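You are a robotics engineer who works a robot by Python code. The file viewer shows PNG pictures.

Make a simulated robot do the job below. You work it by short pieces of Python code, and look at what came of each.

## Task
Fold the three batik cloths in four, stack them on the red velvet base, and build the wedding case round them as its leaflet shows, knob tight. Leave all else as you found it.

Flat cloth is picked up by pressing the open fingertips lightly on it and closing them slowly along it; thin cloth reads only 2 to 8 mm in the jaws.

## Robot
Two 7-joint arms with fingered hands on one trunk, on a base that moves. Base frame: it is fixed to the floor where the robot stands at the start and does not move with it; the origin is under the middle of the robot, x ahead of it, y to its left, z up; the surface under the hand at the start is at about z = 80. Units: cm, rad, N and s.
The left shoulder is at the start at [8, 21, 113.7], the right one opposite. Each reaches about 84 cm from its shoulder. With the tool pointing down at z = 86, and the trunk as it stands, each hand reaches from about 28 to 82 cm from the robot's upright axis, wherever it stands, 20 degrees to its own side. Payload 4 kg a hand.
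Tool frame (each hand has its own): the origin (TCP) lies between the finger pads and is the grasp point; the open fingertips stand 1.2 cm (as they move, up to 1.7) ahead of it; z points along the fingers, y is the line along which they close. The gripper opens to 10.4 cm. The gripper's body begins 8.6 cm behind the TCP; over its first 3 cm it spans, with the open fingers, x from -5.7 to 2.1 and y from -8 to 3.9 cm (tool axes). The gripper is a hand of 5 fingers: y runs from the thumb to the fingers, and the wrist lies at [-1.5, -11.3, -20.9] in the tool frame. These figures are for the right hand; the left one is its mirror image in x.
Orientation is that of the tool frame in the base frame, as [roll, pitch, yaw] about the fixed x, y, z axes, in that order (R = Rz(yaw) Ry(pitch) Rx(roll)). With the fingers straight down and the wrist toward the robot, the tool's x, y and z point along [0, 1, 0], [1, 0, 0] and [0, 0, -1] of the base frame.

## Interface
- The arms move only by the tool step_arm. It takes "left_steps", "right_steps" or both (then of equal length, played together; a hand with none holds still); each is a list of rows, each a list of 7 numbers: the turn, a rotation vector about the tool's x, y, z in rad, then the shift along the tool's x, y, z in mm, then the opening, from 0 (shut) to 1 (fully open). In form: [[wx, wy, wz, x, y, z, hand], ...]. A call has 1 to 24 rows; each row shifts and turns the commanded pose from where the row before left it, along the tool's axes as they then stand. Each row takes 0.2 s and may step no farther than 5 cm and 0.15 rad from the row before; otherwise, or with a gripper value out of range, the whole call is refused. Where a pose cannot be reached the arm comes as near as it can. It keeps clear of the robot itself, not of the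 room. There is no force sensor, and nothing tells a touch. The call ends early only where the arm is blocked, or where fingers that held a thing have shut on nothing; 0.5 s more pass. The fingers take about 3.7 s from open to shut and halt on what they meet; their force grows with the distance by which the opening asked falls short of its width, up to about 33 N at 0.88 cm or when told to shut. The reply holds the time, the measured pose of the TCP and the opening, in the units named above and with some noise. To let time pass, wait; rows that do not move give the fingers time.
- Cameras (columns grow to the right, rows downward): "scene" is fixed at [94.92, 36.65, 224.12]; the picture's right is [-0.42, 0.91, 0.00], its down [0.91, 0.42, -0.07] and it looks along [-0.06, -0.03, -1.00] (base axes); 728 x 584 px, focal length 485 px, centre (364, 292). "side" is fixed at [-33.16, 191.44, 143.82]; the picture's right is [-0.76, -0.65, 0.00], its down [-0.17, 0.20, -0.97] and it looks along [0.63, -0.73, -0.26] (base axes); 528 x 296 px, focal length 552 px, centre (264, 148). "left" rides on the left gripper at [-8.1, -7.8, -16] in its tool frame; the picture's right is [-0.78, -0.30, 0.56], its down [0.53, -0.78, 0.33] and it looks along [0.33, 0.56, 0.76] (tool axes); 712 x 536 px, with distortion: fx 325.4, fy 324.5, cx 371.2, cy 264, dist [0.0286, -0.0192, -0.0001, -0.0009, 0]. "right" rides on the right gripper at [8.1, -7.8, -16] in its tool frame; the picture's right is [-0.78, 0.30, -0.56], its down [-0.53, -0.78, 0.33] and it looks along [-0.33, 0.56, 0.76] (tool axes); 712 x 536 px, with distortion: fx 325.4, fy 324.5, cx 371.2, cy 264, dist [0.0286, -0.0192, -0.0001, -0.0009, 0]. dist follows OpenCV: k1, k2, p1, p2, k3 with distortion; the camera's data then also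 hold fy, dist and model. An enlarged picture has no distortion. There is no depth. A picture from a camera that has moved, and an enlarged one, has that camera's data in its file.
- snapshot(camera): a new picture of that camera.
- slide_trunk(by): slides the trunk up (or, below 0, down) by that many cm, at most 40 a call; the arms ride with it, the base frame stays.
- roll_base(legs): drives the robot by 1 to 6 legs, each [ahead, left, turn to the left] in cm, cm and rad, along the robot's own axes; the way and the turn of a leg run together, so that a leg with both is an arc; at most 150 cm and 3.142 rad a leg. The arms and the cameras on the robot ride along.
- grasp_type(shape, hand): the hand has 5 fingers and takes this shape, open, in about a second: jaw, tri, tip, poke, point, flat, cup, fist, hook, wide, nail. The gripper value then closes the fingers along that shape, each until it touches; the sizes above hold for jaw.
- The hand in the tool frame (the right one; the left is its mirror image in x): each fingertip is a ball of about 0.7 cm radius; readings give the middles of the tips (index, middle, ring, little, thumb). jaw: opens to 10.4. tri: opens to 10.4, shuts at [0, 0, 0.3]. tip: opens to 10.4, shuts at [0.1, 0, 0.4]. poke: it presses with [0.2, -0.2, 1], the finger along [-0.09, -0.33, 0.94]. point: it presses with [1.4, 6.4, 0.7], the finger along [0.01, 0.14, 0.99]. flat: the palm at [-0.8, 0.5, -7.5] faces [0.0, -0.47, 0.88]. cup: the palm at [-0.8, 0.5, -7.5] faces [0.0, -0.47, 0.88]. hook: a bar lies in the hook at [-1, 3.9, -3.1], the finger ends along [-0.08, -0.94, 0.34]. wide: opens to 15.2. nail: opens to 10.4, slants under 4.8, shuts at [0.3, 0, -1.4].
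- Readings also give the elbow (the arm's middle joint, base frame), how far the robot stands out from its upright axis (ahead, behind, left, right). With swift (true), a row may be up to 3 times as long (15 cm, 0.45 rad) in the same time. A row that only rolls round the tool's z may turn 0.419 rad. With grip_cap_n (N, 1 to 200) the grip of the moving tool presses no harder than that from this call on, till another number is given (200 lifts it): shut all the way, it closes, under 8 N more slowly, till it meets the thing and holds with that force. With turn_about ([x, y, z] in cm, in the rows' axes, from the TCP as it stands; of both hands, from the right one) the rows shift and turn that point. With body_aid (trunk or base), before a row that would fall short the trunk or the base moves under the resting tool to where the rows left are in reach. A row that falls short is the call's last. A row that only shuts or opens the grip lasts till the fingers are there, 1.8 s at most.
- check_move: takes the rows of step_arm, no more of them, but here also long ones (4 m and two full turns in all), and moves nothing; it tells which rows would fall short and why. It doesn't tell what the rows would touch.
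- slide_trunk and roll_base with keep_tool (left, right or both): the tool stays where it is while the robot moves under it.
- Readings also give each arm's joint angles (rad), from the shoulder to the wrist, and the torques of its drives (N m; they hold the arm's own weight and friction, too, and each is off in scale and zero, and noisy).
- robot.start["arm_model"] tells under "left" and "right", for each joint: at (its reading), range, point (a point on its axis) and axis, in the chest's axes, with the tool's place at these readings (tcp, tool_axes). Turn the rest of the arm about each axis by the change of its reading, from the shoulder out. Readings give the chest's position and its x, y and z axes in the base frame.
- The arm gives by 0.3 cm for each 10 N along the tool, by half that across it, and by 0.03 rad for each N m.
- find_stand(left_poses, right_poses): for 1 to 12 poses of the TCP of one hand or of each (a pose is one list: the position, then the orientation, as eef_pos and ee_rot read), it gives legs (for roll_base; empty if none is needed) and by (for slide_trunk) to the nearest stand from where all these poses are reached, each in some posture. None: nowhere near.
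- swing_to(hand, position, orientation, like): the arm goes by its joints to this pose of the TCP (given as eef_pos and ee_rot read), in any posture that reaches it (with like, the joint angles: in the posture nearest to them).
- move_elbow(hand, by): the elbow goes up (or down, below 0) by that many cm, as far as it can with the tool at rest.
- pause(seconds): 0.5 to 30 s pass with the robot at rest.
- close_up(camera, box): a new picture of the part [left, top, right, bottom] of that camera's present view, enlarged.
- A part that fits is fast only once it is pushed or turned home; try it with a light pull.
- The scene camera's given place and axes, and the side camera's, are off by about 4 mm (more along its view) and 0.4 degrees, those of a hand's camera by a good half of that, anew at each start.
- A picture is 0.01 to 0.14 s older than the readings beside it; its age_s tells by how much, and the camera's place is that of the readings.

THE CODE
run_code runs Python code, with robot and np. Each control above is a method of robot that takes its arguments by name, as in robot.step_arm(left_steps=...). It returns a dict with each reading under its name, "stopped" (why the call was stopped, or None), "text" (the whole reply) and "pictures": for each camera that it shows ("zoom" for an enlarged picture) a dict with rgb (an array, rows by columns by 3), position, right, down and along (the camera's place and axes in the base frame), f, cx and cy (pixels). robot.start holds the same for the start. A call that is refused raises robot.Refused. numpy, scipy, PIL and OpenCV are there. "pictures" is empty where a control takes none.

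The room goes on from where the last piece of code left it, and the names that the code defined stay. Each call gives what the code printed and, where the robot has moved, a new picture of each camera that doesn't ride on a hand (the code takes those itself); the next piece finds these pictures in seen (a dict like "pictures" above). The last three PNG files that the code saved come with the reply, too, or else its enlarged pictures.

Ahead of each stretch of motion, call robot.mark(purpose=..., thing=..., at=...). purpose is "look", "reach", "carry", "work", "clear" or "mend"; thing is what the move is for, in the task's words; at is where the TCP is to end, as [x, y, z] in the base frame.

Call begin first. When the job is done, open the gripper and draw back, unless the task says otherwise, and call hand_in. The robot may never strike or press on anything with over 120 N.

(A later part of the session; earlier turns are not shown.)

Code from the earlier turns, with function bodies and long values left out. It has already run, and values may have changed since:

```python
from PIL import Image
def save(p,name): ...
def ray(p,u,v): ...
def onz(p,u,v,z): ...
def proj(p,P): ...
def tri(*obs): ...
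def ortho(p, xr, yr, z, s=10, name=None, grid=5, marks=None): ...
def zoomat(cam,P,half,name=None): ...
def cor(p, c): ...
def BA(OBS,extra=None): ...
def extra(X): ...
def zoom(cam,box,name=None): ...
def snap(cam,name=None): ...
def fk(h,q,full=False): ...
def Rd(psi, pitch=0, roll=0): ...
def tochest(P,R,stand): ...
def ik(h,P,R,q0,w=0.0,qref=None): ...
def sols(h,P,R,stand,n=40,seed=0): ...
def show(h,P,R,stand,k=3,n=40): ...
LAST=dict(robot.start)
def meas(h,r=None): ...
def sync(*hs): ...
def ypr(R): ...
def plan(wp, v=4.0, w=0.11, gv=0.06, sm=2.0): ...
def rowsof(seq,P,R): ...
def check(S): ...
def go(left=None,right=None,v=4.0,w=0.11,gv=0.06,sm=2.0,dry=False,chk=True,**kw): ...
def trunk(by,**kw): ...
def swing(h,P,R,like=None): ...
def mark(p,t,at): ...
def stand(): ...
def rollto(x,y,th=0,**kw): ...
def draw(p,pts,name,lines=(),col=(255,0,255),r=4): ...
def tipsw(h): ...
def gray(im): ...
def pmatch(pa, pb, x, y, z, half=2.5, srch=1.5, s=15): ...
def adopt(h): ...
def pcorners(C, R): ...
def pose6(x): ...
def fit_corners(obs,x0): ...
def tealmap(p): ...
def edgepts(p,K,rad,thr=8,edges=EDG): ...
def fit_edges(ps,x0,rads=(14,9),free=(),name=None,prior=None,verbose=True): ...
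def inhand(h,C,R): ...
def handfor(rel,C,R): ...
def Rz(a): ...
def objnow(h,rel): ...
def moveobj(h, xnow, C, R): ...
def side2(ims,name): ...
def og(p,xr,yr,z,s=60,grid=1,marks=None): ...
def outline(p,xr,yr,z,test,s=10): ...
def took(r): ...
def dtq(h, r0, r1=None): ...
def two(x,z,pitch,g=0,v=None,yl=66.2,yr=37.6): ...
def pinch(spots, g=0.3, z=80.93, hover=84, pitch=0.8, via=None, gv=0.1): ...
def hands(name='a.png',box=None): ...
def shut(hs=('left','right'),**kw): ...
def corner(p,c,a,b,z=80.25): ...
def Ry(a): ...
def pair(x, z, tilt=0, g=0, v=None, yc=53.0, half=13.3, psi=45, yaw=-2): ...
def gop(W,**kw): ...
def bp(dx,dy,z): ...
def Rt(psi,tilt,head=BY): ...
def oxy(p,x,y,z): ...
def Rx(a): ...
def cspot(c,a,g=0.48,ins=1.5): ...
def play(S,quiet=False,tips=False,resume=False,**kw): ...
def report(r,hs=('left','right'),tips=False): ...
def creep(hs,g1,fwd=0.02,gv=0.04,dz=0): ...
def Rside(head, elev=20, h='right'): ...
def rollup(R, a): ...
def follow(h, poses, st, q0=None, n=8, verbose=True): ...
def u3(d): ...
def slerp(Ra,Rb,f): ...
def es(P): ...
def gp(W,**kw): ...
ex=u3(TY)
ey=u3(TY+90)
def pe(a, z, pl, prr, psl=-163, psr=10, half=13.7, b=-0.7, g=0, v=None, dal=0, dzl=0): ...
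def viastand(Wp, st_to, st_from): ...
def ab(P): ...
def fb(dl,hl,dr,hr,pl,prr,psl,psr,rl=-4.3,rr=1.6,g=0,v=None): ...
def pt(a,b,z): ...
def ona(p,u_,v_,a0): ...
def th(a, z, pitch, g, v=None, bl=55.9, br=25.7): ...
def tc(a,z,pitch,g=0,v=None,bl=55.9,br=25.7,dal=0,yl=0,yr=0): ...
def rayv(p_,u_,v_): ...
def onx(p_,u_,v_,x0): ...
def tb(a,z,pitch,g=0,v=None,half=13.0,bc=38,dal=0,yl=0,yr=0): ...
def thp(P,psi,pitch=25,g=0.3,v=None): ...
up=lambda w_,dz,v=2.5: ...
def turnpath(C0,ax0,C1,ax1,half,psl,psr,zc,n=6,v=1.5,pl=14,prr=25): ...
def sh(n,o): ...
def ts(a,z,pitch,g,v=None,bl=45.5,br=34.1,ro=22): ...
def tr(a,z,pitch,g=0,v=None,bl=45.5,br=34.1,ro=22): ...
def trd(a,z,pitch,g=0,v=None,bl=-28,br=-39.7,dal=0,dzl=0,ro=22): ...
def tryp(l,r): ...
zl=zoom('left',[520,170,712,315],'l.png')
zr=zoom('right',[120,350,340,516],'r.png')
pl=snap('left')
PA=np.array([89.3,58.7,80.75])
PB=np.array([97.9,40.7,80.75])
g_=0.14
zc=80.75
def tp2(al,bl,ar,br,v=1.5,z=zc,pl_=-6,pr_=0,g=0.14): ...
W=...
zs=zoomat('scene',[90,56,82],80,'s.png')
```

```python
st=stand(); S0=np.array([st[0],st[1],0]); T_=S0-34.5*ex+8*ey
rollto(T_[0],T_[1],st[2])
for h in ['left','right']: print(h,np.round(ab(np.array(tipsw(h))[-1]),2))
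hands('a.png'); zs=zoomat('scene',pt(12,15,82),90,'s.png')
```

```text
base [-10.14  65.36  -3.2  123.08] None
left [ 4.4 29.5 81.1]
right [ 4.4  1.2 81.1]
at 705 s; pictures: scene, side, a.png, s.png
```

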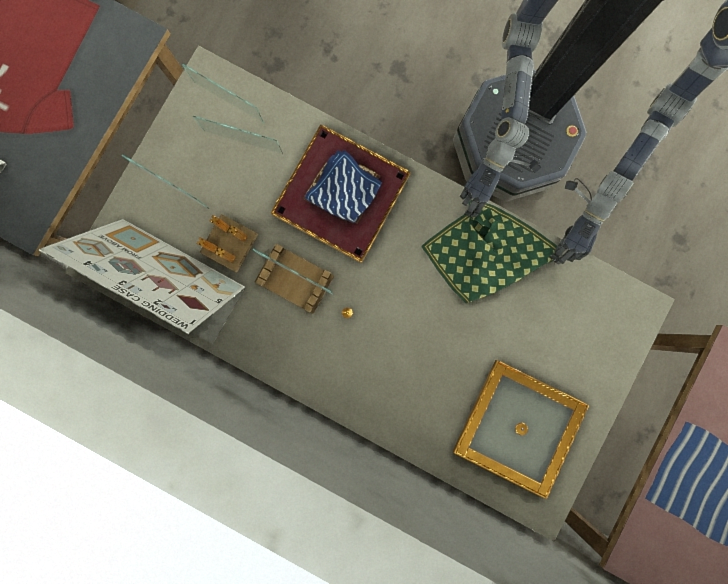

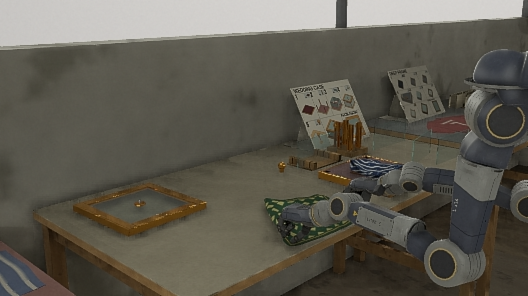

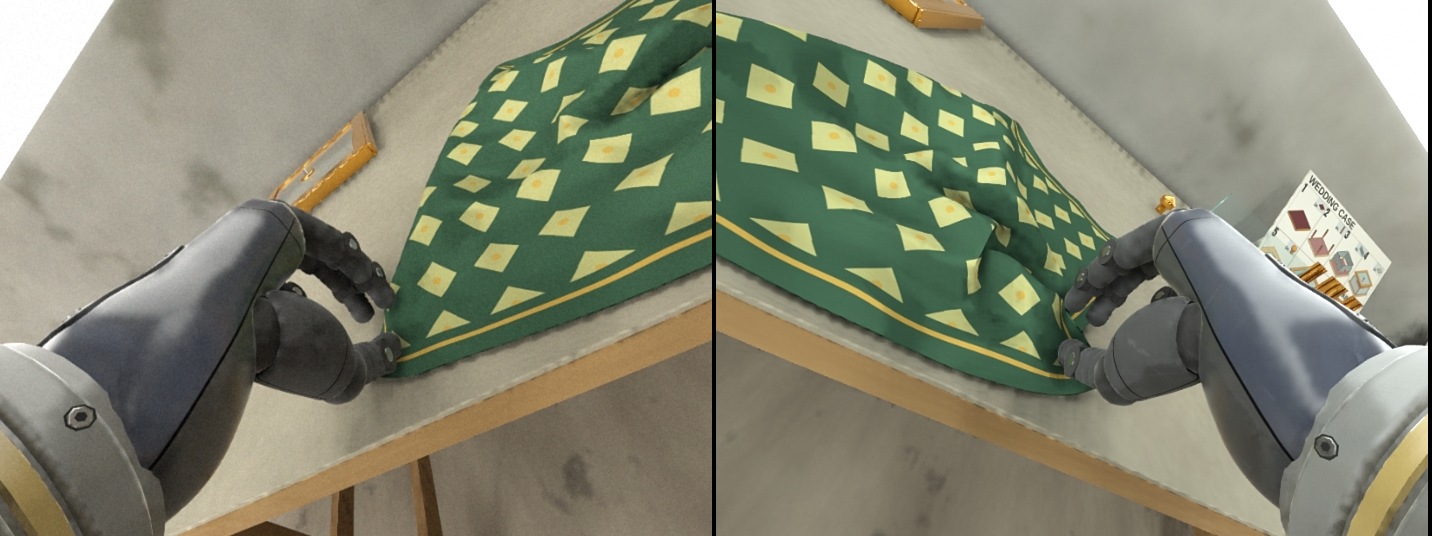

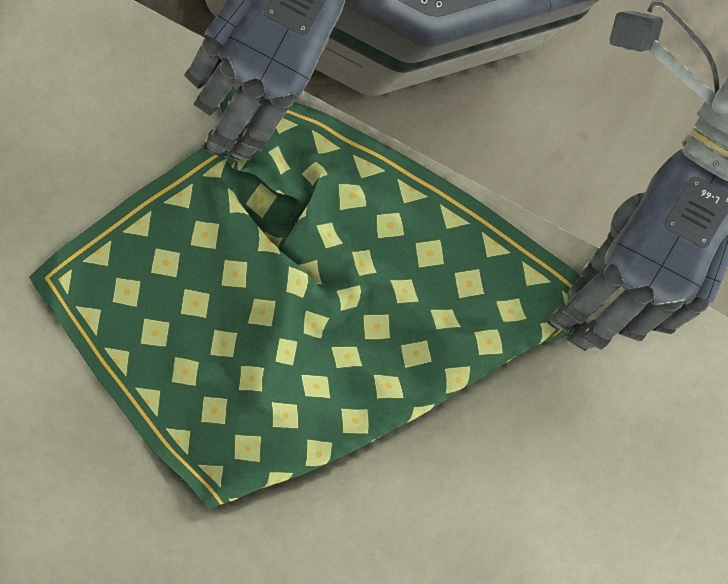

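```python
W=[tp2(4.6,29.5,4.6,1.2,1.2,z=83.5,pl_=-3.4,pr_=-3.4),tp2(9,25.5,9,2.5,2,z=87,pl_=-3.4,pr_=-3.4)]
gp(W,sm=1)
hands('a.png'); zs=zoomat('scene',pt(12,15,82),90,'s.png'); zd=zoomat('side',pt(12,15,82),70,'d.png')
```

```text
l t708 [55.98 76.86 87.85] ypr [ -3.37 -25.01   0.  ] err [ 0.05  0.01 -0.02] w 1.52 q [ 0.4  0.5 -0.7  1.4 -0.1 -0.7  0.5]
r t708 [54.62 53.9  87.82] ypr [ -3.34 -25.19  -0.06] err [ 0.06  0.01 -0.05] w 1.52 q [-0.1  0.4 -0.2  1.3 -0.4 -0.7  0.6]
at 708 s; pictures: scene, side, a.png, s.png, d.png
```

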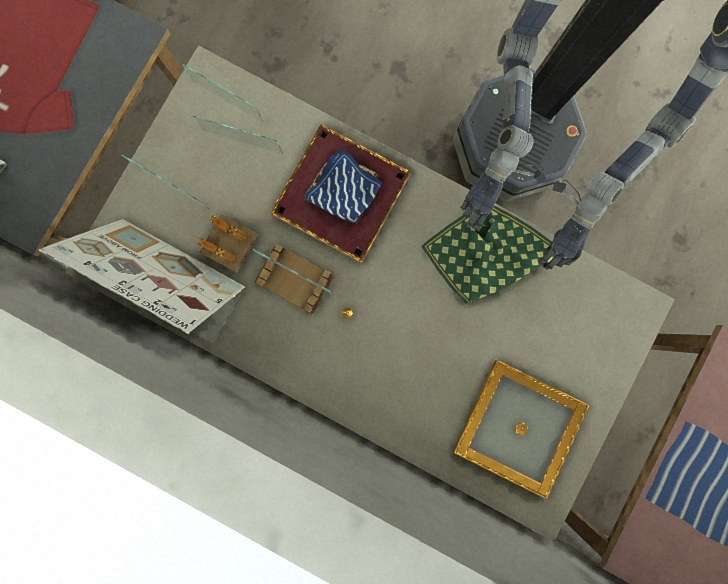

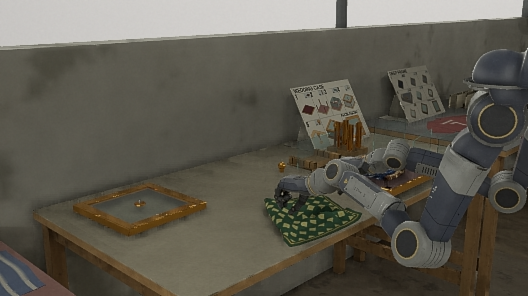

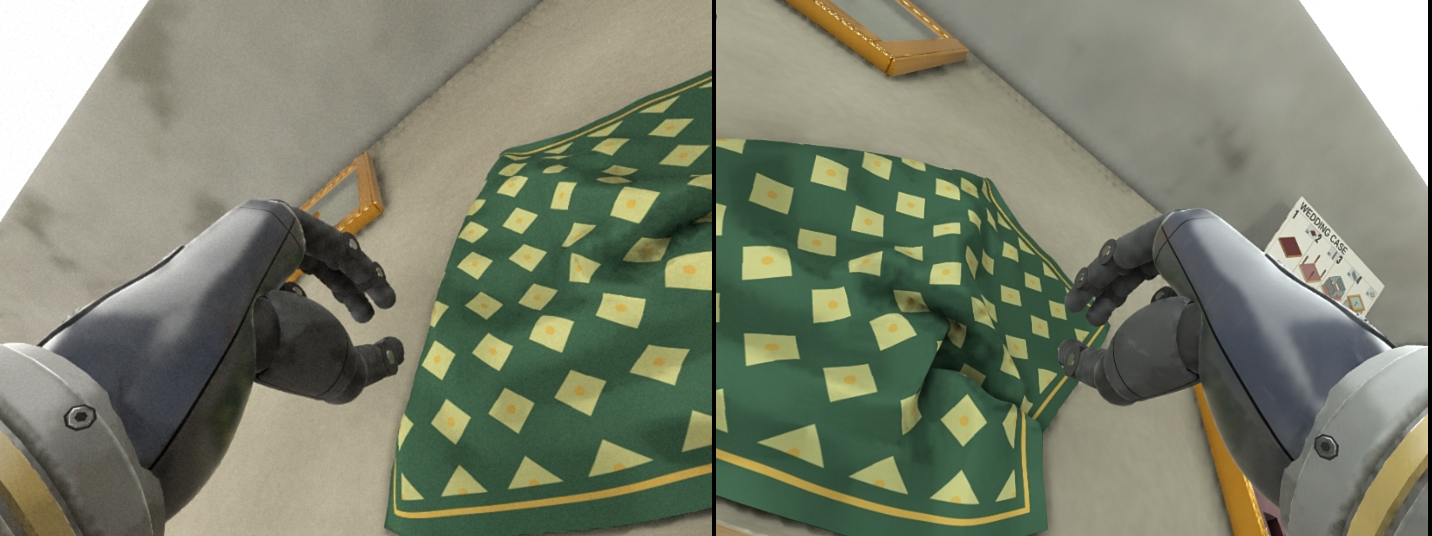

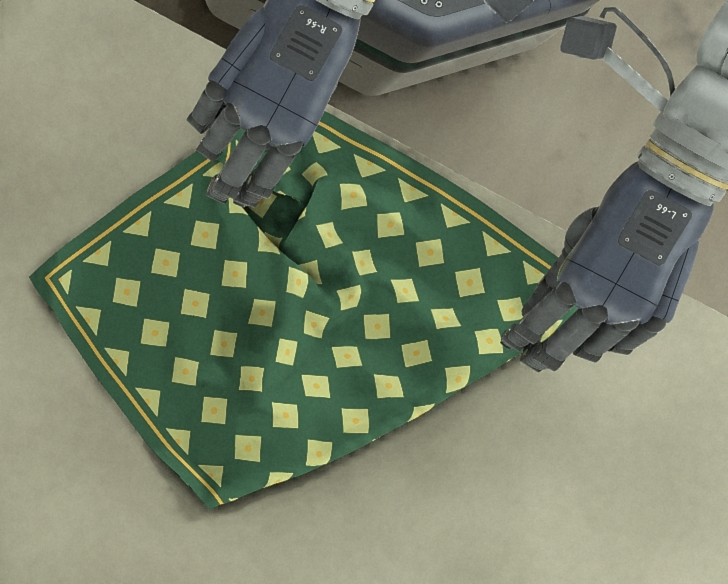

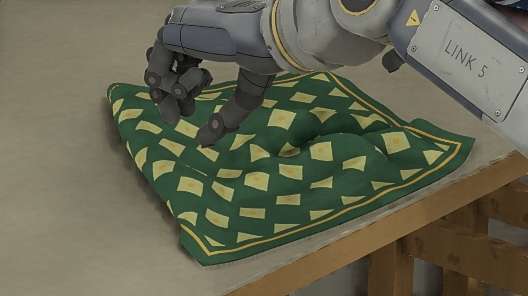

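```python
pl=snap('left'); pr=snap('right')
sh('B',[(pr,330,534),(zd,475,139)]); sh('Bline',[(pr,311,511),(zd,460,143)])
sh('B dia',[(pr,246,419),(zd,397,141)]); sh('pleat',[(pr,306,407),(zd,408,125)])
sh('A',[(pl,385,527),(zd,205,266)]); sh('Aline',[(pl,394,514),(zd,211,249)])
sh('A dia',[(pl,452,422),(zd,217,218)]); sh('A dia2',[(pl,437,359),(zd,190,184)]); sh('A dia3',[(pl,512,409),(zd,249,206)])
for u,v in [(400,430),(412,380),(430,320)]: print(np.round(ab(onz(pl,u,v,81)),1))
```

```text
B [46.99 50.53 80.66] [ 2.8 -1.3 80.7] [0.13, 0.13]
Bline [47.79 51.68 80.44] [ 3.6 -0.1 80.4] [0.05, 0.05]
B dia [50.64 56.96 81.51] [ 6.1  5.3 81.5] [0.05, 0.05]
pleat [52.12 53.5  81.63] [ 7.8  2.  81.6] [0.35, 0.35]
A [49.76 83.19 80.11] [ 3.7 31.5 80.1] [0.04, 0.04]
Aline [49.99 82.03 80.87] [ 4.  30.3 80.9] [0.18, 0.18]
A dia [53.27 77.11 80.7 ] [ 7.5 25.6 80.7] [0.14, 0.14]
A dia2 [56.62 76.18 82.21] [10.9 24.9 82.2] [0.12, 0.12]
A dia3 [52.7  73.6  80.54] [ 7.2 22.1 80.5] [0.35, 0.35]
[ 8.1 29.1 81. ]
[11.2 27.6 81. ]
[15.6 25.1 81. ]
at 708 s; pictures: none, as the robot has not moved
```

```python
def tp3(al,bl,zl_,ar,br,zr_,v,g=0.14,p=25): return (thp(pt(al,bl,zl_),-3.4,p,g,v),thp(pt(ar,br,zr_),-3.4,p,g,v))
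W=[tp3(9.6,25.8,82.6,7.7,3.6,82.6,2),tp3(9.6,25.8,80.85,7.7,3.6,80.95,0.8)]
gp(W,sm=1,tips=True)
W=[tp3(0.9,26.0,80.85,0.5,3.4,80.95,1.0)]
gp(W,sm=1,tips=True)
hands('a.png'); zs=zoomat('scene',pt(8,15,82),90,'s.png'); zd=zoomat('side',pt(6,15,80),70,'d.png')
```

```text
l t709 [56.55 77.13 81.89] ypr [ -3.42 -25.07   0.13] err [0.01 0.02 0.17] w 1.52 q [ 0.4  0.4 -0.7  1.2 -0.2 -0.5  0.6]
   tips [-0.95, 1.38, 0.43] [0.92, 1.36, 0.37] [-0.07, -1.41, 0.3]
r t709 [53.31 55.04 81.98] ypr [ -3.31 -25.3   -0.13] err [-0.01 -0.02  0.16] w 1.52 q [-0.2  0.4 -0.2  1.2 -0.6 -0.6  0.7]
   tips [0.83, 1.37, 0.43] [-0.9, 1.42, 0.37] [-0.06, -1.37, 0.19]
l t712 [47.89 77.8  81.94] ypr [ -3.43 -25.19   0.  ] err [ 0.02 -0.03  0.22] w 1.52 q [ 0.5  0.1 -0.7  1.5 -0.2 -0.5  0.3]
   tips [-0.95, 1.38, 0.43] [0.92, 1.36, 0.37] [-0.01, -1.47, 0.28]
r t712 [46.22 55.3  82.09] ypr [ -3.31 -25.42  -0.  ] err [0.1  0.01 0.27] w 1.56 q [-0.2  0.1 -0.2  1.5 -0.6 -0.7  0.8]
   tips [0.83, 1.37, 0.43] [-0.9, 1.42, 0.37] [0.0, -1.51, 0.3]
at 712 s; pictures: scene, side, a.png, s.png, d.png
```

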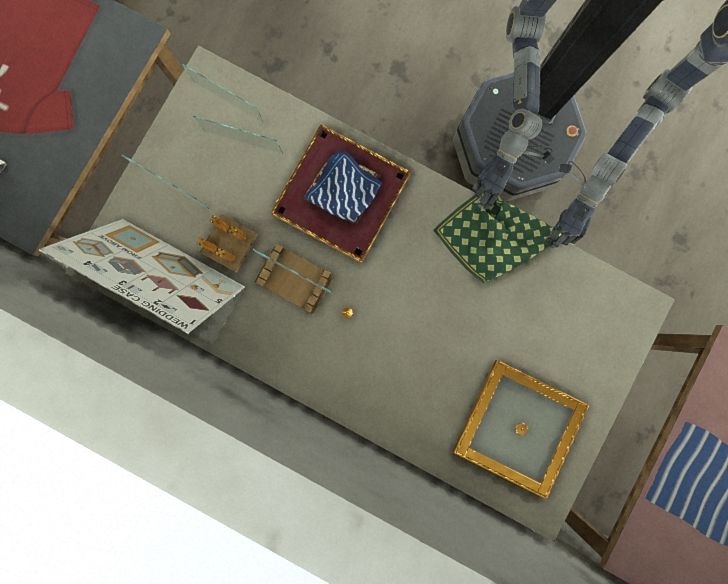

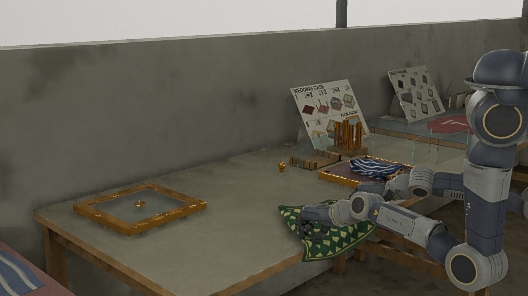

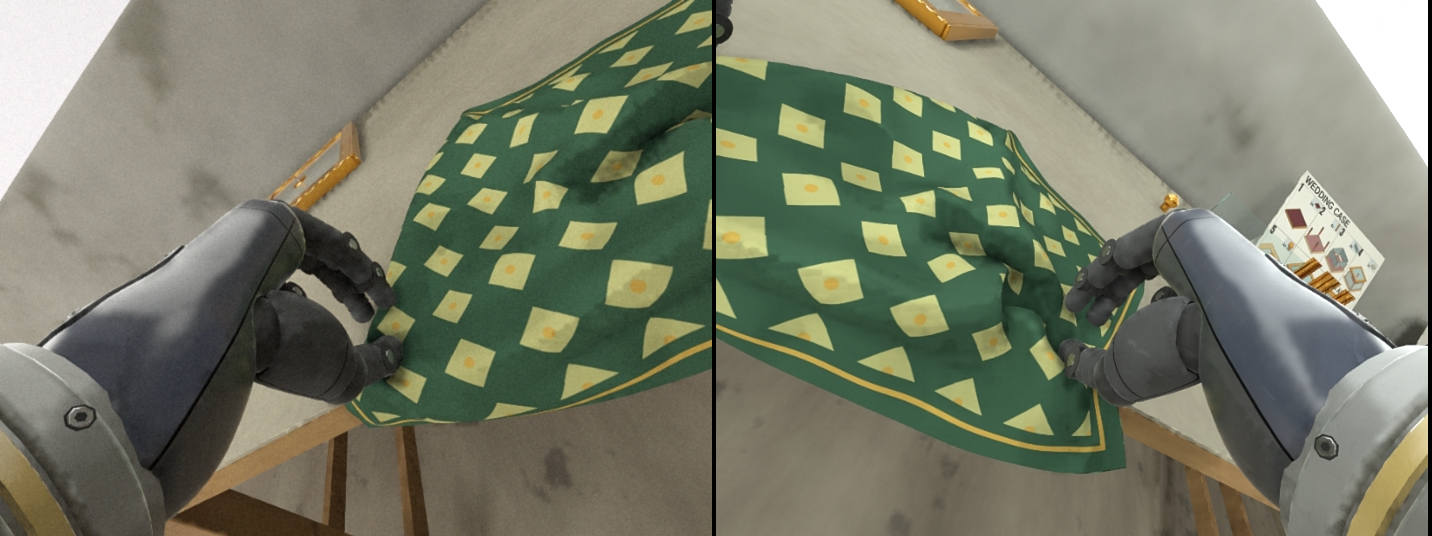

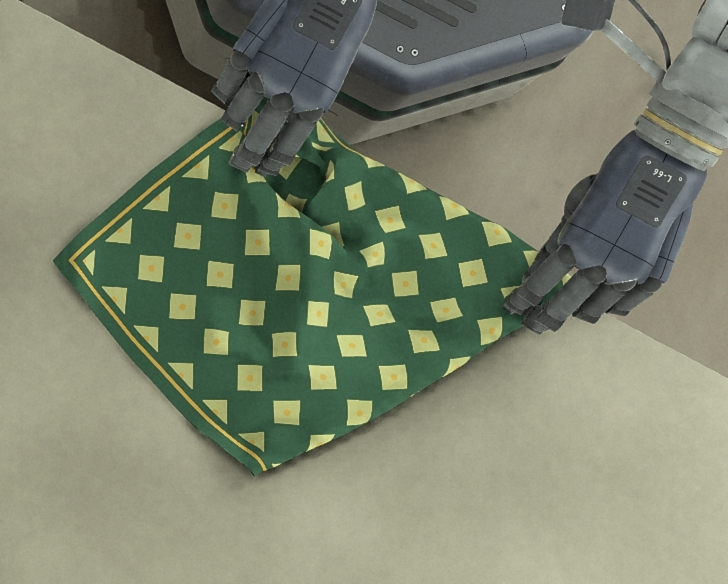

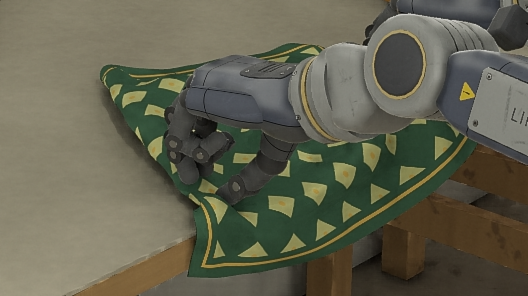

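```python
kg=dict(bl=29.2,br=1.0)
W=[tp3(0.7,26.2,83.5,0.3,3.2,83.6,1.2),th(-5,86.5,40,.3,3,bl=27.5,br=2),th(-10,85.3,88,.66,3,**kg)]
tryp([w_[0] for w_ in W],[w_[1] for w_ in W])
for i,h in enumerate(['left','right']): follow(h,[w_[i][:2] for w_ in W],stand())
```

```text
15 True every row is in reach
l [47.7 78.  84.4] err 0.00 margin 0.96 (j4) [ 0.5  0.1 -0.7  1.6 -0.2 -0.6  0.3]
l [42.4 79.7 88.2] err 0.00 margin 0.76 (j4) [ 0.5 -0.2 -0.5  1.8  0.  -0.2 -0.1]
l [35.9 81.8 89.5] err 0.00 margin 0.77 (j6) [-0.2 -0.3  0.1  1.2  0.1  1.2 -0.1]
r [45.9 55.1 84.5] err 0.00 margin 1.02 (j4) [-0.2  0.1 -0.2  1.5 -0.5 -0.7  0.7]
r [40.9 54.2 88.2] err 0.00 margin 0.83 (j4) [-0.2 -0.1 -0.2  1.7 -1.  -0.5  1.1]
r [34.2 53.6 89.5] err 0.00 margin 0.17 (j5) [-0.5 -0.2 -0.1  1.2 -2.7 -1.3  2.7]
at 712 s; pictures: scene, side
```

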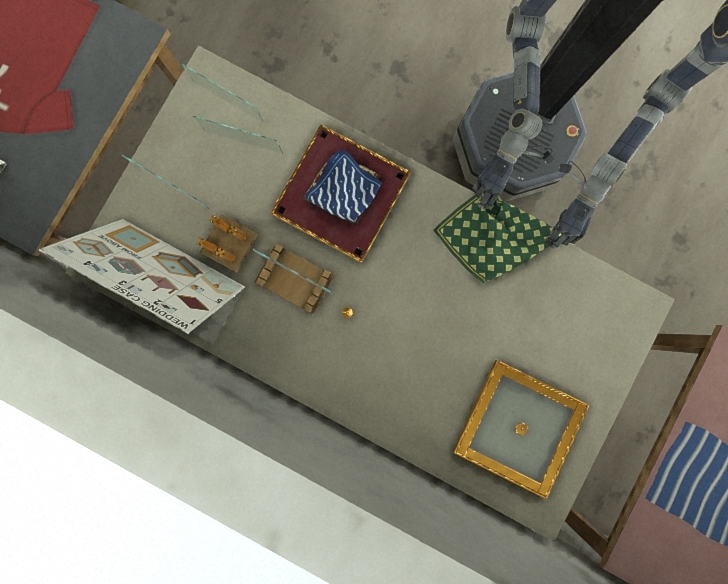

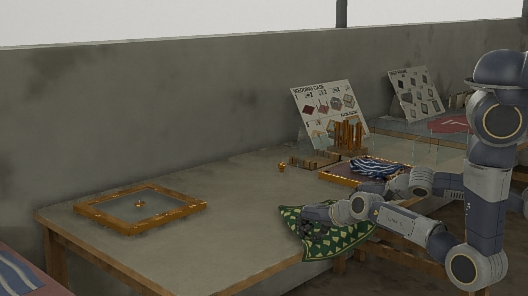

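```python
def tg(a,z,pitch,g,v=None,bl=29.2,br=1.0,rl=0,rr=0,dal=0,dzl=0,thumb=True):
    tt=np.array([0,-(0.72+5.2*g),0.28])*thumb; exx=(g,) if v is None else (g,v)
    RL=Rd(-3.4,pitch,-rl); RR=Rd(-3.4,pitch,rr)
    return (pt(a+dal,bl,z+dzl)-RL@tt,RL)+exx,(pt(a,br,z)-RR@tt,RR)+exx
for rr in [6,12,18]:
    W=[tp3(0.7,26.2,83.5,0.3,3.2,83.6,1.2),tg(-5,86.5,40,.3,3,bl=27.5,br=2,rr=rr),tg(-10,85.3,88,.66,3,rr=rr)]
    print(rr); follow('right',[w_[1][:2] for w_ in W],stand(),n=20)
```

```text
6
r [45.9 55.1 84.5] err 0.00 margin 1.02 (j4) [-0.2  0.1 -0.2  1.5 -0.5 -0.7  0.7]
r [40.9 54.2 88.2] err 0.00 margin 0.81 (j4) [-0.1 -0.2 -0.2  1.8 -0.8 -0.4  0.9]
r [34.2 53.6 89.5] err 0.00 margin 0.06 (j5) [-0.5 -0.2  0.   1.2 -2.8 -1.3  2.8]
12
r [45.9 55.1 84.5] err 0.00 margin 1.02 (j4) [-0.2  0.1 -0.2  1.5 -0.5 -0.7  0.7]
r [40.9 54.1 88.2] err 0.00 margin 0.81 (j4) [-0.1 -0.2 -0.1  1.8 -0.5 -0.3  0.6]
r [34.2 53.5 89.5] err 0.00 margin 0.70 (j6) [ 0.9 -0.4 -0.7  1.2 -0.6  1.3  0.3]
18
r [45.9 55.1 84.5] err 0.00 margin 1.02 (j4) [-0.2  0.1 -0.2  1.5 -0.5 -0.7  0.7]
r [40.9 54.1 88.2] err 0.00 margin 0.83 (j4) [-0.3 -0.2  0.1  1.7  0.2 -0.2  0.1]
r [34.2 53.5 89.5] err 0.00 margin 0.79 (j6) [-0.5 -0.2  0.2  1.2  0.   1.2  0. ]
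at 712 s; pictures: none, as the robot has not moved
```

```python
kr=dict(rl=4,rr=16)
W=[tp3(0.7,26.2,83.5,0.3,3.2,83.6,1.2),tg(-5,86.5,40,.3,3,bl=27.5,br=2,rl=2,rr=18),tg(-11,85.3,88,.66,3,**kr)]
assert tryp([w_[0] for w_ in W],[w_[1] for w_ in W])
mark('reach','green batik cloth',pt(-2.5,15,80))
gp(W[:2]+[tg(-7,86.2,55,.41,3,bl=28.1,br=1.7,rl=3,rr=17)],sm=1)
hands('b.png'); pl0=snap('left'); pr0=snap('right'); zd=zoomat('side',pt(2,15,79),70,'d.png'); zs=zoomat('scene',pt(4,15,80),90,'s.png')
```

```text
16 True every row is in reach
l t715 [40.39 80.28 88.69] ypr [ -3.39 -54.83  -2.98] err [ 0.07 -0.12 -0.01] w 4.2 q [-0.4 -0.4  0.2  1.7  0.5  0.3 -0.4]
r t715 [38.83 53.91 88.64] ypr [ -3.49 -54.83  16.88] err [ 0.08 -0.04 -0.05] w 4.08 q [-0.3 -0.3  0.   1.7  0.1  0.3  0.1]
at 715 s; pictures: scene, side, b.png, d.png, s.png
```

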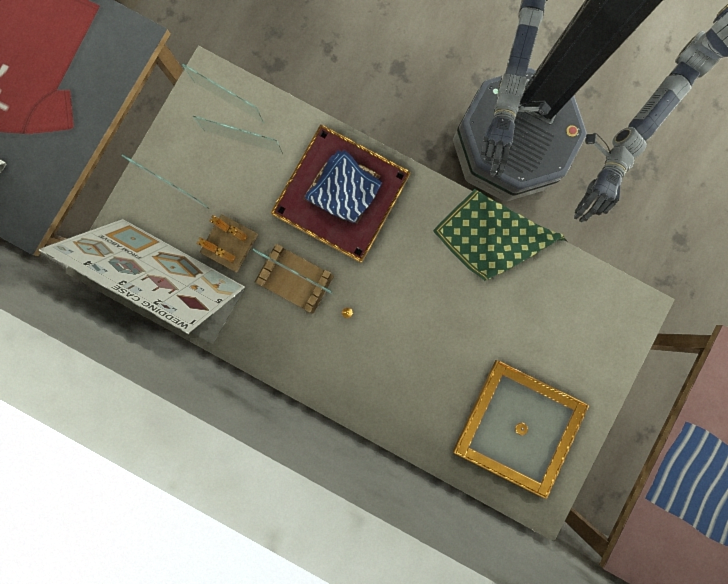

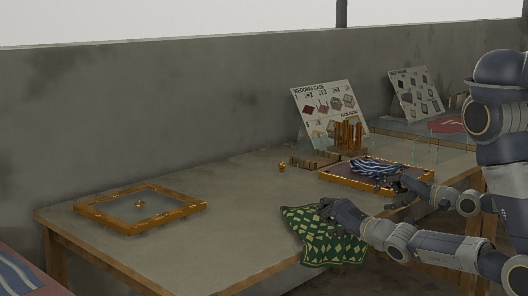

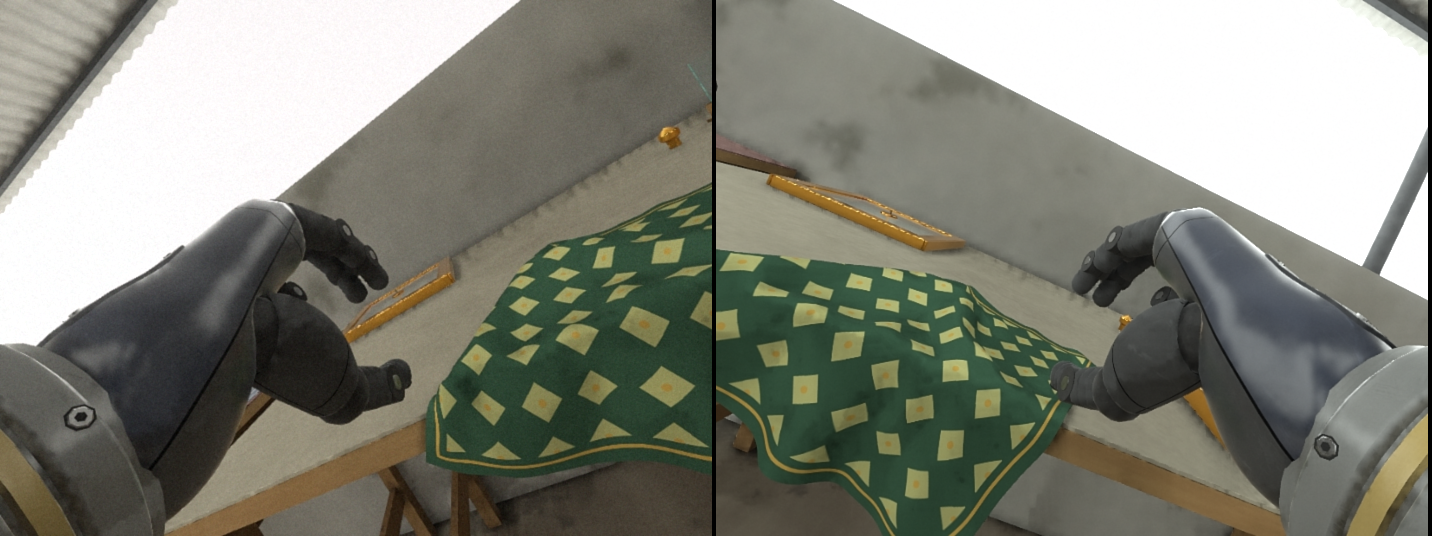

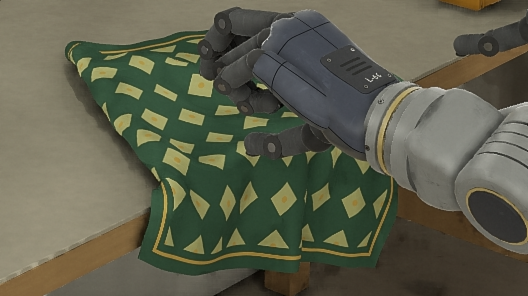

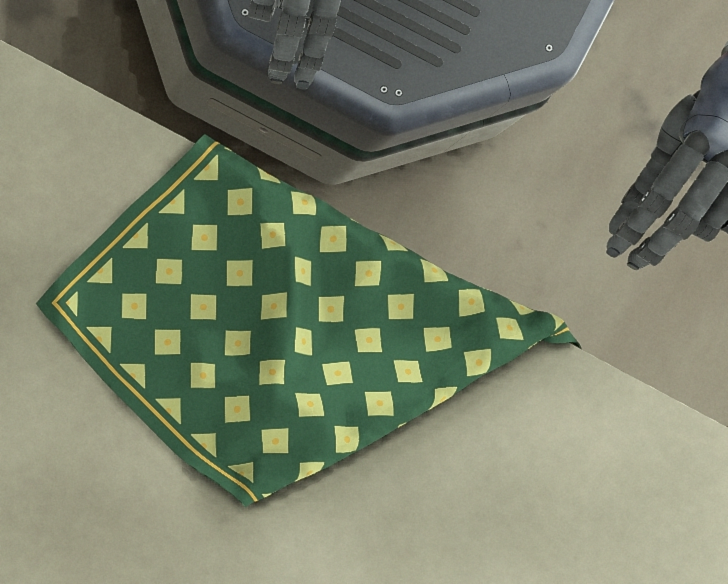

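```python
sh('A',[(pl0,427,462),(zd,138,257)]); 
for n,u,v in [('B',376,267),('Bline',370,255),('Aline',155,249)]: print(n,np.round(ab(ona(zd,u,v,-1.0)),1))
for n,u,v in [('right crossing',204,135),('C',37,302),('far',247,505),('left crossing',575,342),('left fold',540,343)]: print(n,np.round(ab(onz(zs,u,v,80.4)),1))
Image.fromarray(og(zs,(38,76),(40,90),80.4,16,True)).save('o.png')
```

```text
A [45.62 84.53 76.98] [-0.6 32.6 77. ] [0.16, 0.16]
B [-1.   3.1 65.7]
Bline [-1.   4.1 67.1]
Aline [-1.  31.4 77.5]
right crossing [-0.6 -1.  80.4]
C [16.5 -6.1 80.4]
far [22.5 14.6 80.4]
left crossing [ 0.  30.5 80.4]
left fold [ 1.3 28.2 80.4]
at 715 s; pictures: o.png
```

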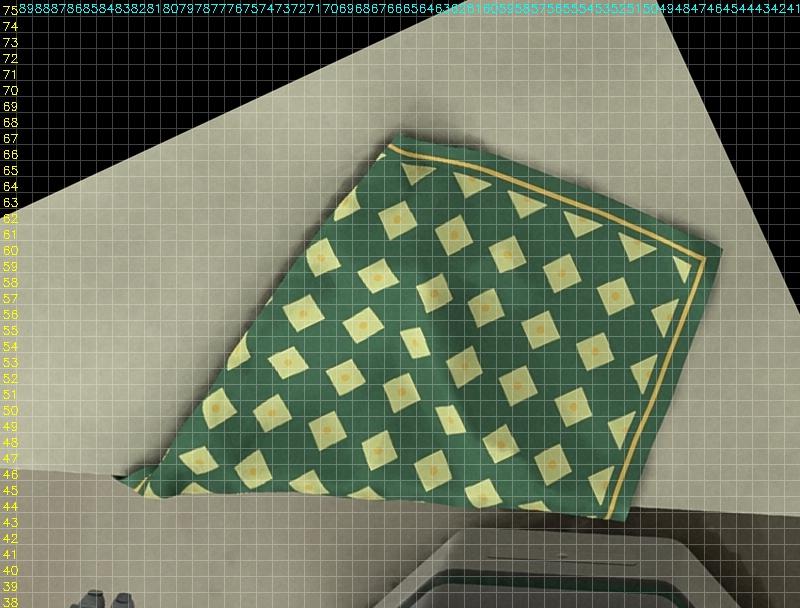

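```python
def tq(al,bl,zl_,ar,br,zr_,v,g=0.3,p=30,rl=0,rr=12):
    tt=np.array([0,-(0.72+5.2*g),0.28]); RL=Rd(-3.4,p,-rl); RR=Rd(-3.4,p,rr)
    return (pt(al,bl,zl_)-RL@tt,RL,g,v),(pt(ar,br,zr_)-RR@tt,RR,g,v)
W=[tq(1.5,26,84,9.5,-1.3,84,3),tq(1.5,26,80.85,10,-1.5,80.75,0.9)]
W2=[tq(1.9,26,80.85,20.2,0.3,80.75,1.1)]
assert tryp([w_[0] for w_ in W+W2],[w_[1] for w_ in W+W2])
mark('mend','green batik cloth',pt(20,0,81))
gp(W,sm=1,tips=True); gp(W2,sm=1,tips=True)
hands('a.png'); zd=zoomat('side',pt(2,15,79),70,'d.png'); zs=zoomat('scene',pt(10,15,80),90,'s.png')
```

```text
21 True every row is in reach
l t718 [49.13 77.67 82.36] ypr [ -3.71 -30.23   0.  ] err [ 0.02 -0.09  0.13] w 3.2 q [ 1.   0.2 -1.3  1.5 -0.4 -0.5  0.7]
   tips [-0.86, 2.3, 0.43] [0.98, 2.29, 0.4] [-0.06, -2.23, 0.3]
r t718 [55.97 49.67 82.29] ypr [ -3.69 -30.23  12.23] err [ 0.02 -0.07  0.16] w 3.04 q [-0.6  0.4  0.8  1.1  0.5 -0.4 -0.6]
   tips [0.95, 2.21, 0.36] [-0.93, 2.27, 0.35] [0.09, -2.11, 0.25]
l t721 [49.5  77.58 82.53] ypr [ -3.21 -30.11  -0.2 ] err [-0.01 -0.15  0.3 ] w 3.16 q [ 0.9  0.2 -1.3  1.5 -0.5 -0.5  0.7]
   tips [-0.86, 2.3, 0.43] [0.98, 2.29, 0.4] [0.05, -2.4, 0.29]
r t721 [66.43 50.81 82.4 ] ypr [ -3.87 -30.11  12.28] err [ 0.19 -0.12  0.27] w 3.32 q [-0.2  0.8  0.5  0.5  0.7 -0.2 -1. ]
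   tips [0.95, 2.21, 0.36] [-0.93, 2.27, 0.35] [-0.04, -2.34, 0.18]
at 722 s; pictures: scene, side, a.png, d.png, s.png
```

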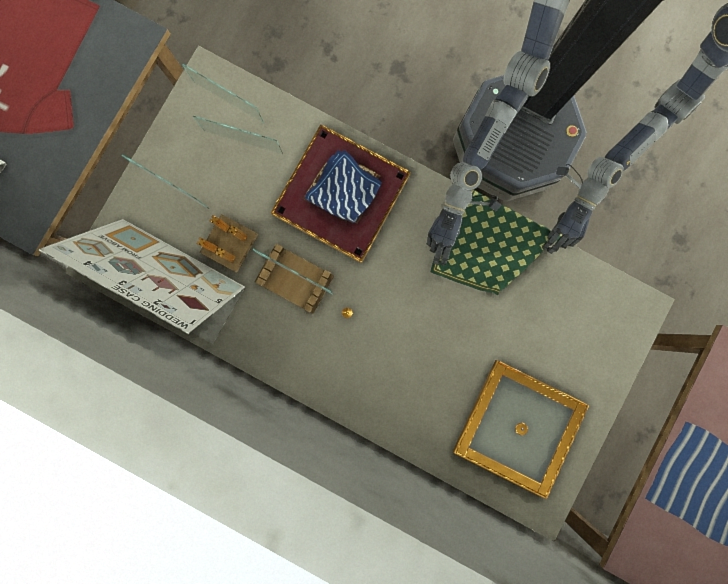

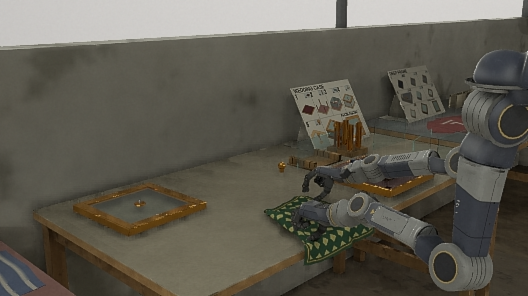

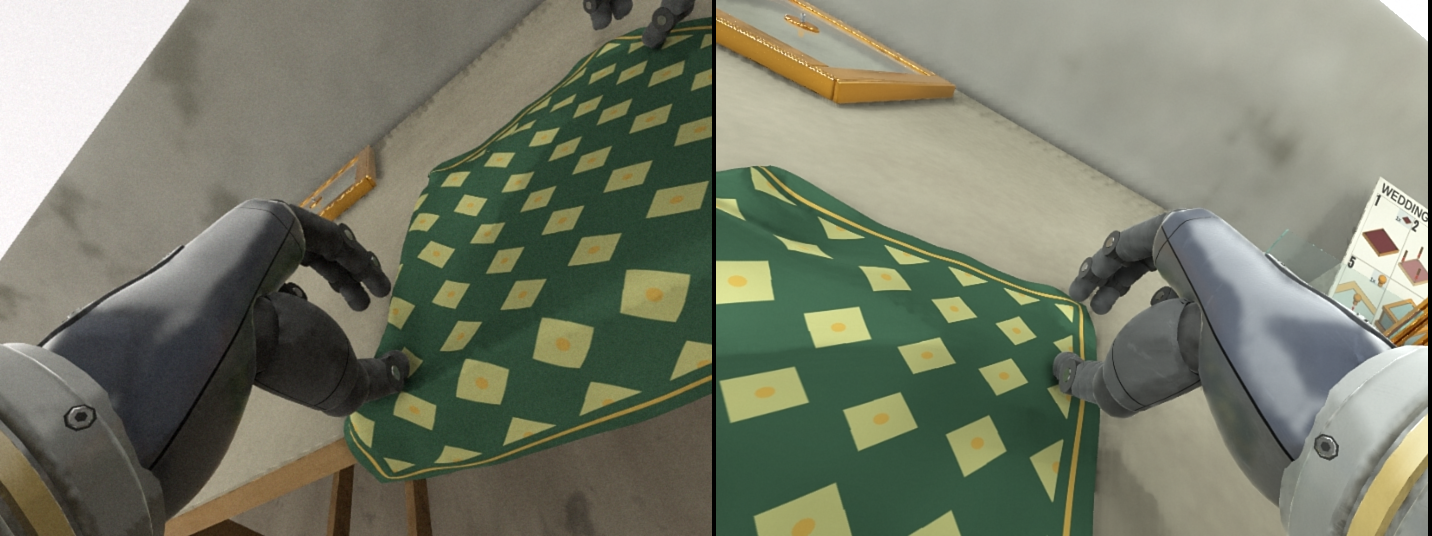

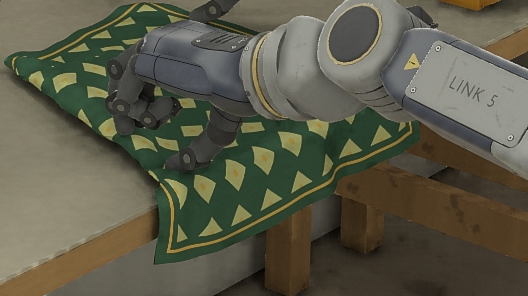

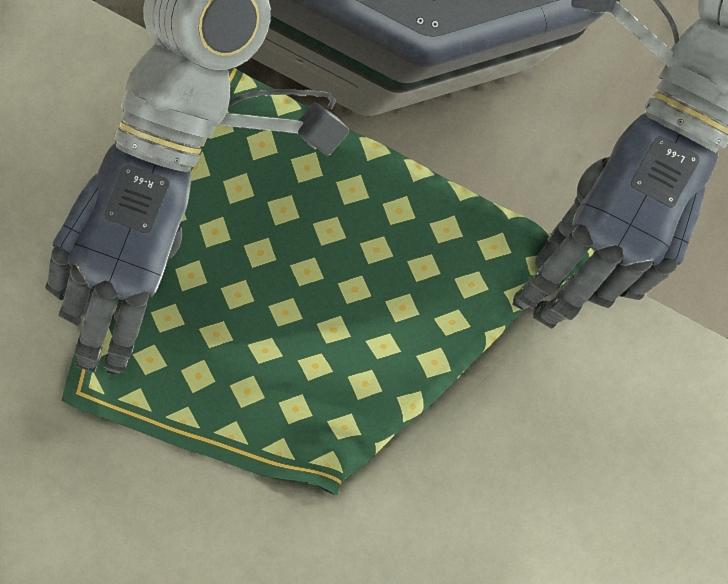

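```python
pl=snap('left')
sh('A',[(pl,385,483),(zd,155,264)])
for a0 in [-0.5,-1.5]: print('B',np.round(ab(ona(zd,420,138,a0)),1))
for n,u,v in [('C',62,399),('right crossing',232,69)]: print(n,np.round(ab(onz(zs,u,v,80.3)),1))
zd=zoomat('side',pt(0,0,78),30,'d.png')
```

```text
A [45.46 82.57 75.74] [-0.6 30.6 75.7] [0.21, 0.21]
B [-0.5 -3.3 74.8]
B [-1.5 -1.7 75.6]
C [27.8 -1.1 80.3]
right crossing [-0.2 -1.5 80.3]
at 722 s; pictures: d.png
```

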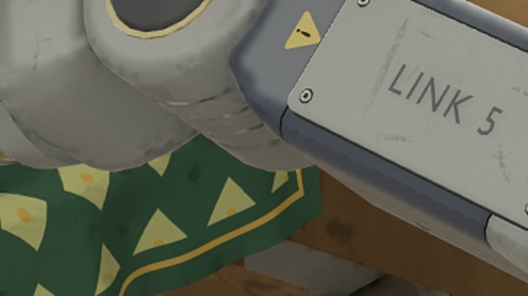

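```python
kr=dict(rl=4,rr=16,bl=28.3,br=0.4)
W=[tq(1.4,26,80.85,20.2,0.3,80.75,0.8),tq(1.2,26.1,83.5,19.5,0.3,83.5,1.2),tg(-5,86.5,42,.35,3.5,bl=27.3,br=0.5,rl=2,rr=18),tg(-11,85.3,88,.66,3,**kr)]
assert tryp([w_[0] for w_ in W],[w_[1] for w_ in W])
mark('reach','green batik cloth',pt(-2.5,14.5,80))
gp(W,sm=1)
trunk(-12)
hands('a.png'); pl=snap('left'); pr=snap('right'); zd=zoomat('side',pt(2,15,79),70,'d.png'); zs=zoomat('scene',pt(10,15,80),90,'s.png')
print(LAST['left_elbow'],LAST['right_elbow'])
```

```text
20 True every row is in reach
l t727 [34.8  80.79 89.41] ypr [ -5.68 -87.92  -1.58] err [-0.01 -0.14 -0.05] w 6.76 q [-0.8 -0.3  0.4  1.2  0.4  1.3 -0.2]
r t727 [33.16 52.92 89.33] ypr [ -9.3  -88.01  21.99] err [ 0.01 -0.07 -0.13] w 6.92 q [-0.2 -0.3 -0.1  1.2 -0.1  1.2  0.1]
chest [-9.9, 65.36, 111.1] None
[-9.6, 94.2, 83.6] [-12.7, 42.9, 82.6]
at 729 s; pictures: scene, side, a.png, d.png, s.png
```

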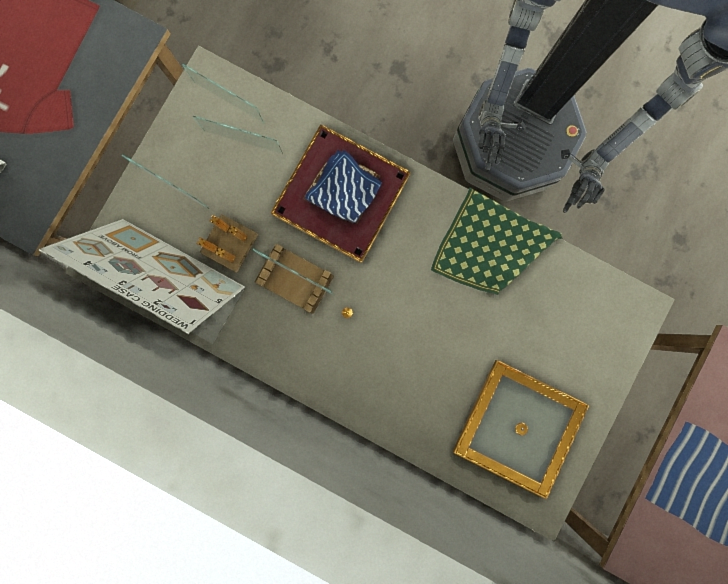

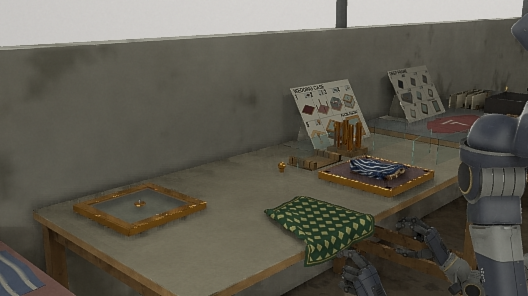

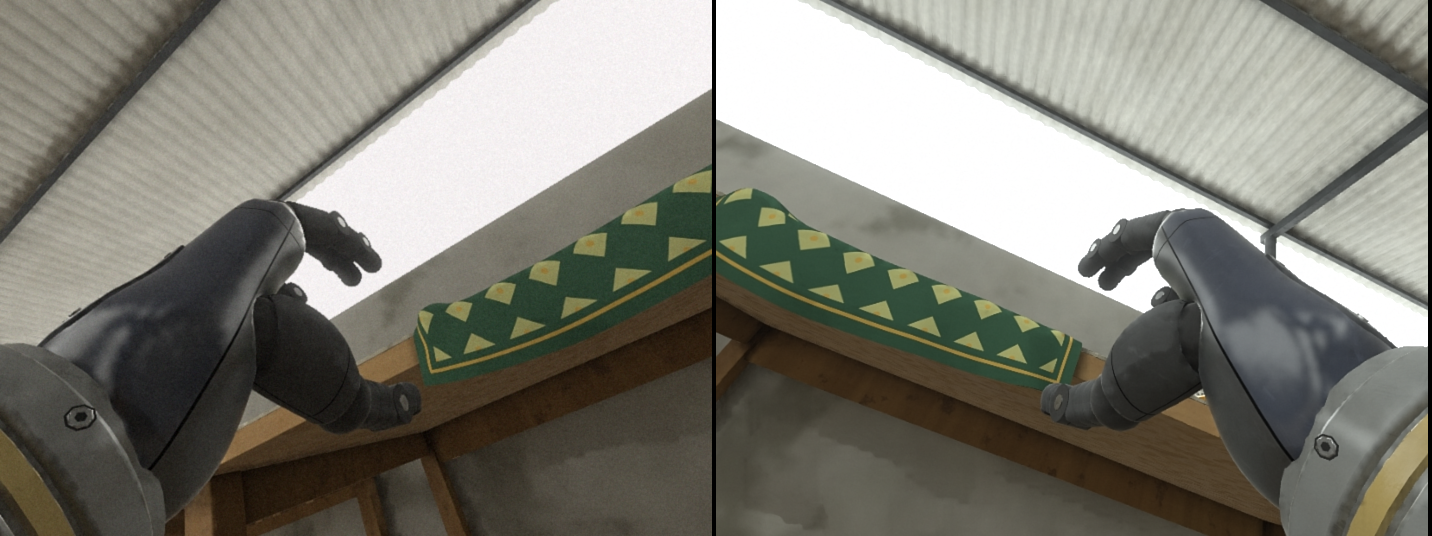

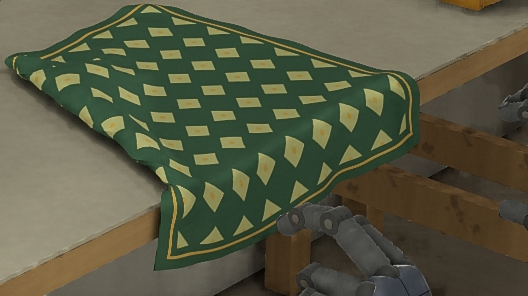

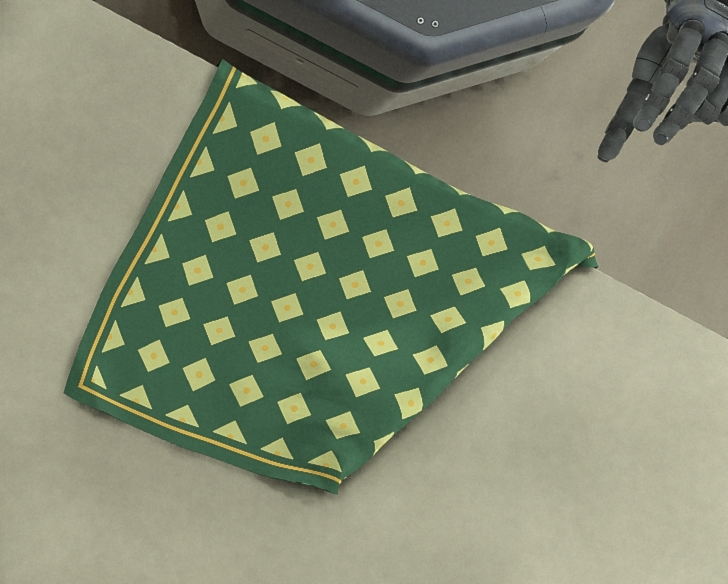

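```python
sh('A',[(pl,424,386),(zd,154,270)]); sh('Aline',[(pl,431,372),(zd,168,257)])
sh('Bline',[(pr,341,384),(zd,412,133)]); print(np.round(ab(ona(zd,419,143,-0.6)),1))
sh('A tri',[(pl,467,353),(zd,212,239)]); sh('B tri',[(pr,294,361),(zd,377,148)])
sh('A side',[(pl,415,330),(zd,161,197)]); sh('B side',[(pr,366,342),(zd,418,90)])
```

```text
A [45.76 82.57 75.24] [-0.3 30.6 75.2] [0.09, 0.09]
Aline [45.38 81.45 75.94] [-0.6 29.5 75.9] [0.1, 0.1]
Bline [43.33 50.59 75.9 ] [-0.8 -1.5 75.9] [0.04, 0.04]
[-0.6 -3.  74.5]
A tri [44.26 77.82 76.07] [-1.5 25.8 76.1] [0.36, 0.36]
B tri [43.87 55.03 76.08] [-0.5  3.  76.1] [0.14, 0.14]
A side [46.24 81.39 80.15] [ 0.3 29.5 80.2] [0.26, 0.26]
B side [43.12 49.95 79.77] [-1.  -2.1 79.8] [0.28, 0.28]
at 729 s; pictures: none, as the robot has not moved
```

```python
kr=dict(rl=4,rr=16,bl=28.0,br=-0.3)
W=[tg(-5,73.4,88,.82,2,**kr),tg(1.7,73.5,88,.85,2,**kr),tg(1.6,74.8,88,.80,.6,**kr),tg(0,75.7,88,.72,.8,**kr),tg(-1.3,76.7,86,.6,.8,**kr),tg(-2,78,84,.46,.8,**kr)]
gp(W,sm=0.5,tips=True)
hands('a.png'); zd=zoomat('side',pt(2,15,79),70,'d.png'); zs=zoomat('scene',pt(10,15,80),90,'s.png')
```

```text
l t733 [43.97 80.05 81.05] ypr [ -3.16 -84.18  -4.53] err [ 0.02 -0.04 -0.07] w 4.64 q [-0.8 -0.1  0.6  1.3  0.1  0.9 -0. ]
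   tips [-0.79, 3.04, 0.38] [0.89, 2.98, 0.41] [-0.08, -3.09, 0.28]
r t733 [42.28 51.7  81.12] ypr [ -0.64 -84.4   13.03] err [ 0.01 -0.04 -0.  ] w 4.84 q [-0.1 -0.1  0.   1.3 -0.1  0.9  0.2]
   tips [0.76, 3.22, 0.4] [-0.86, 3.15, 0.42] [0.04, -3.22, 0.26]
at 733 s; pictures: scene, side, a.png, d.png, s.png
```

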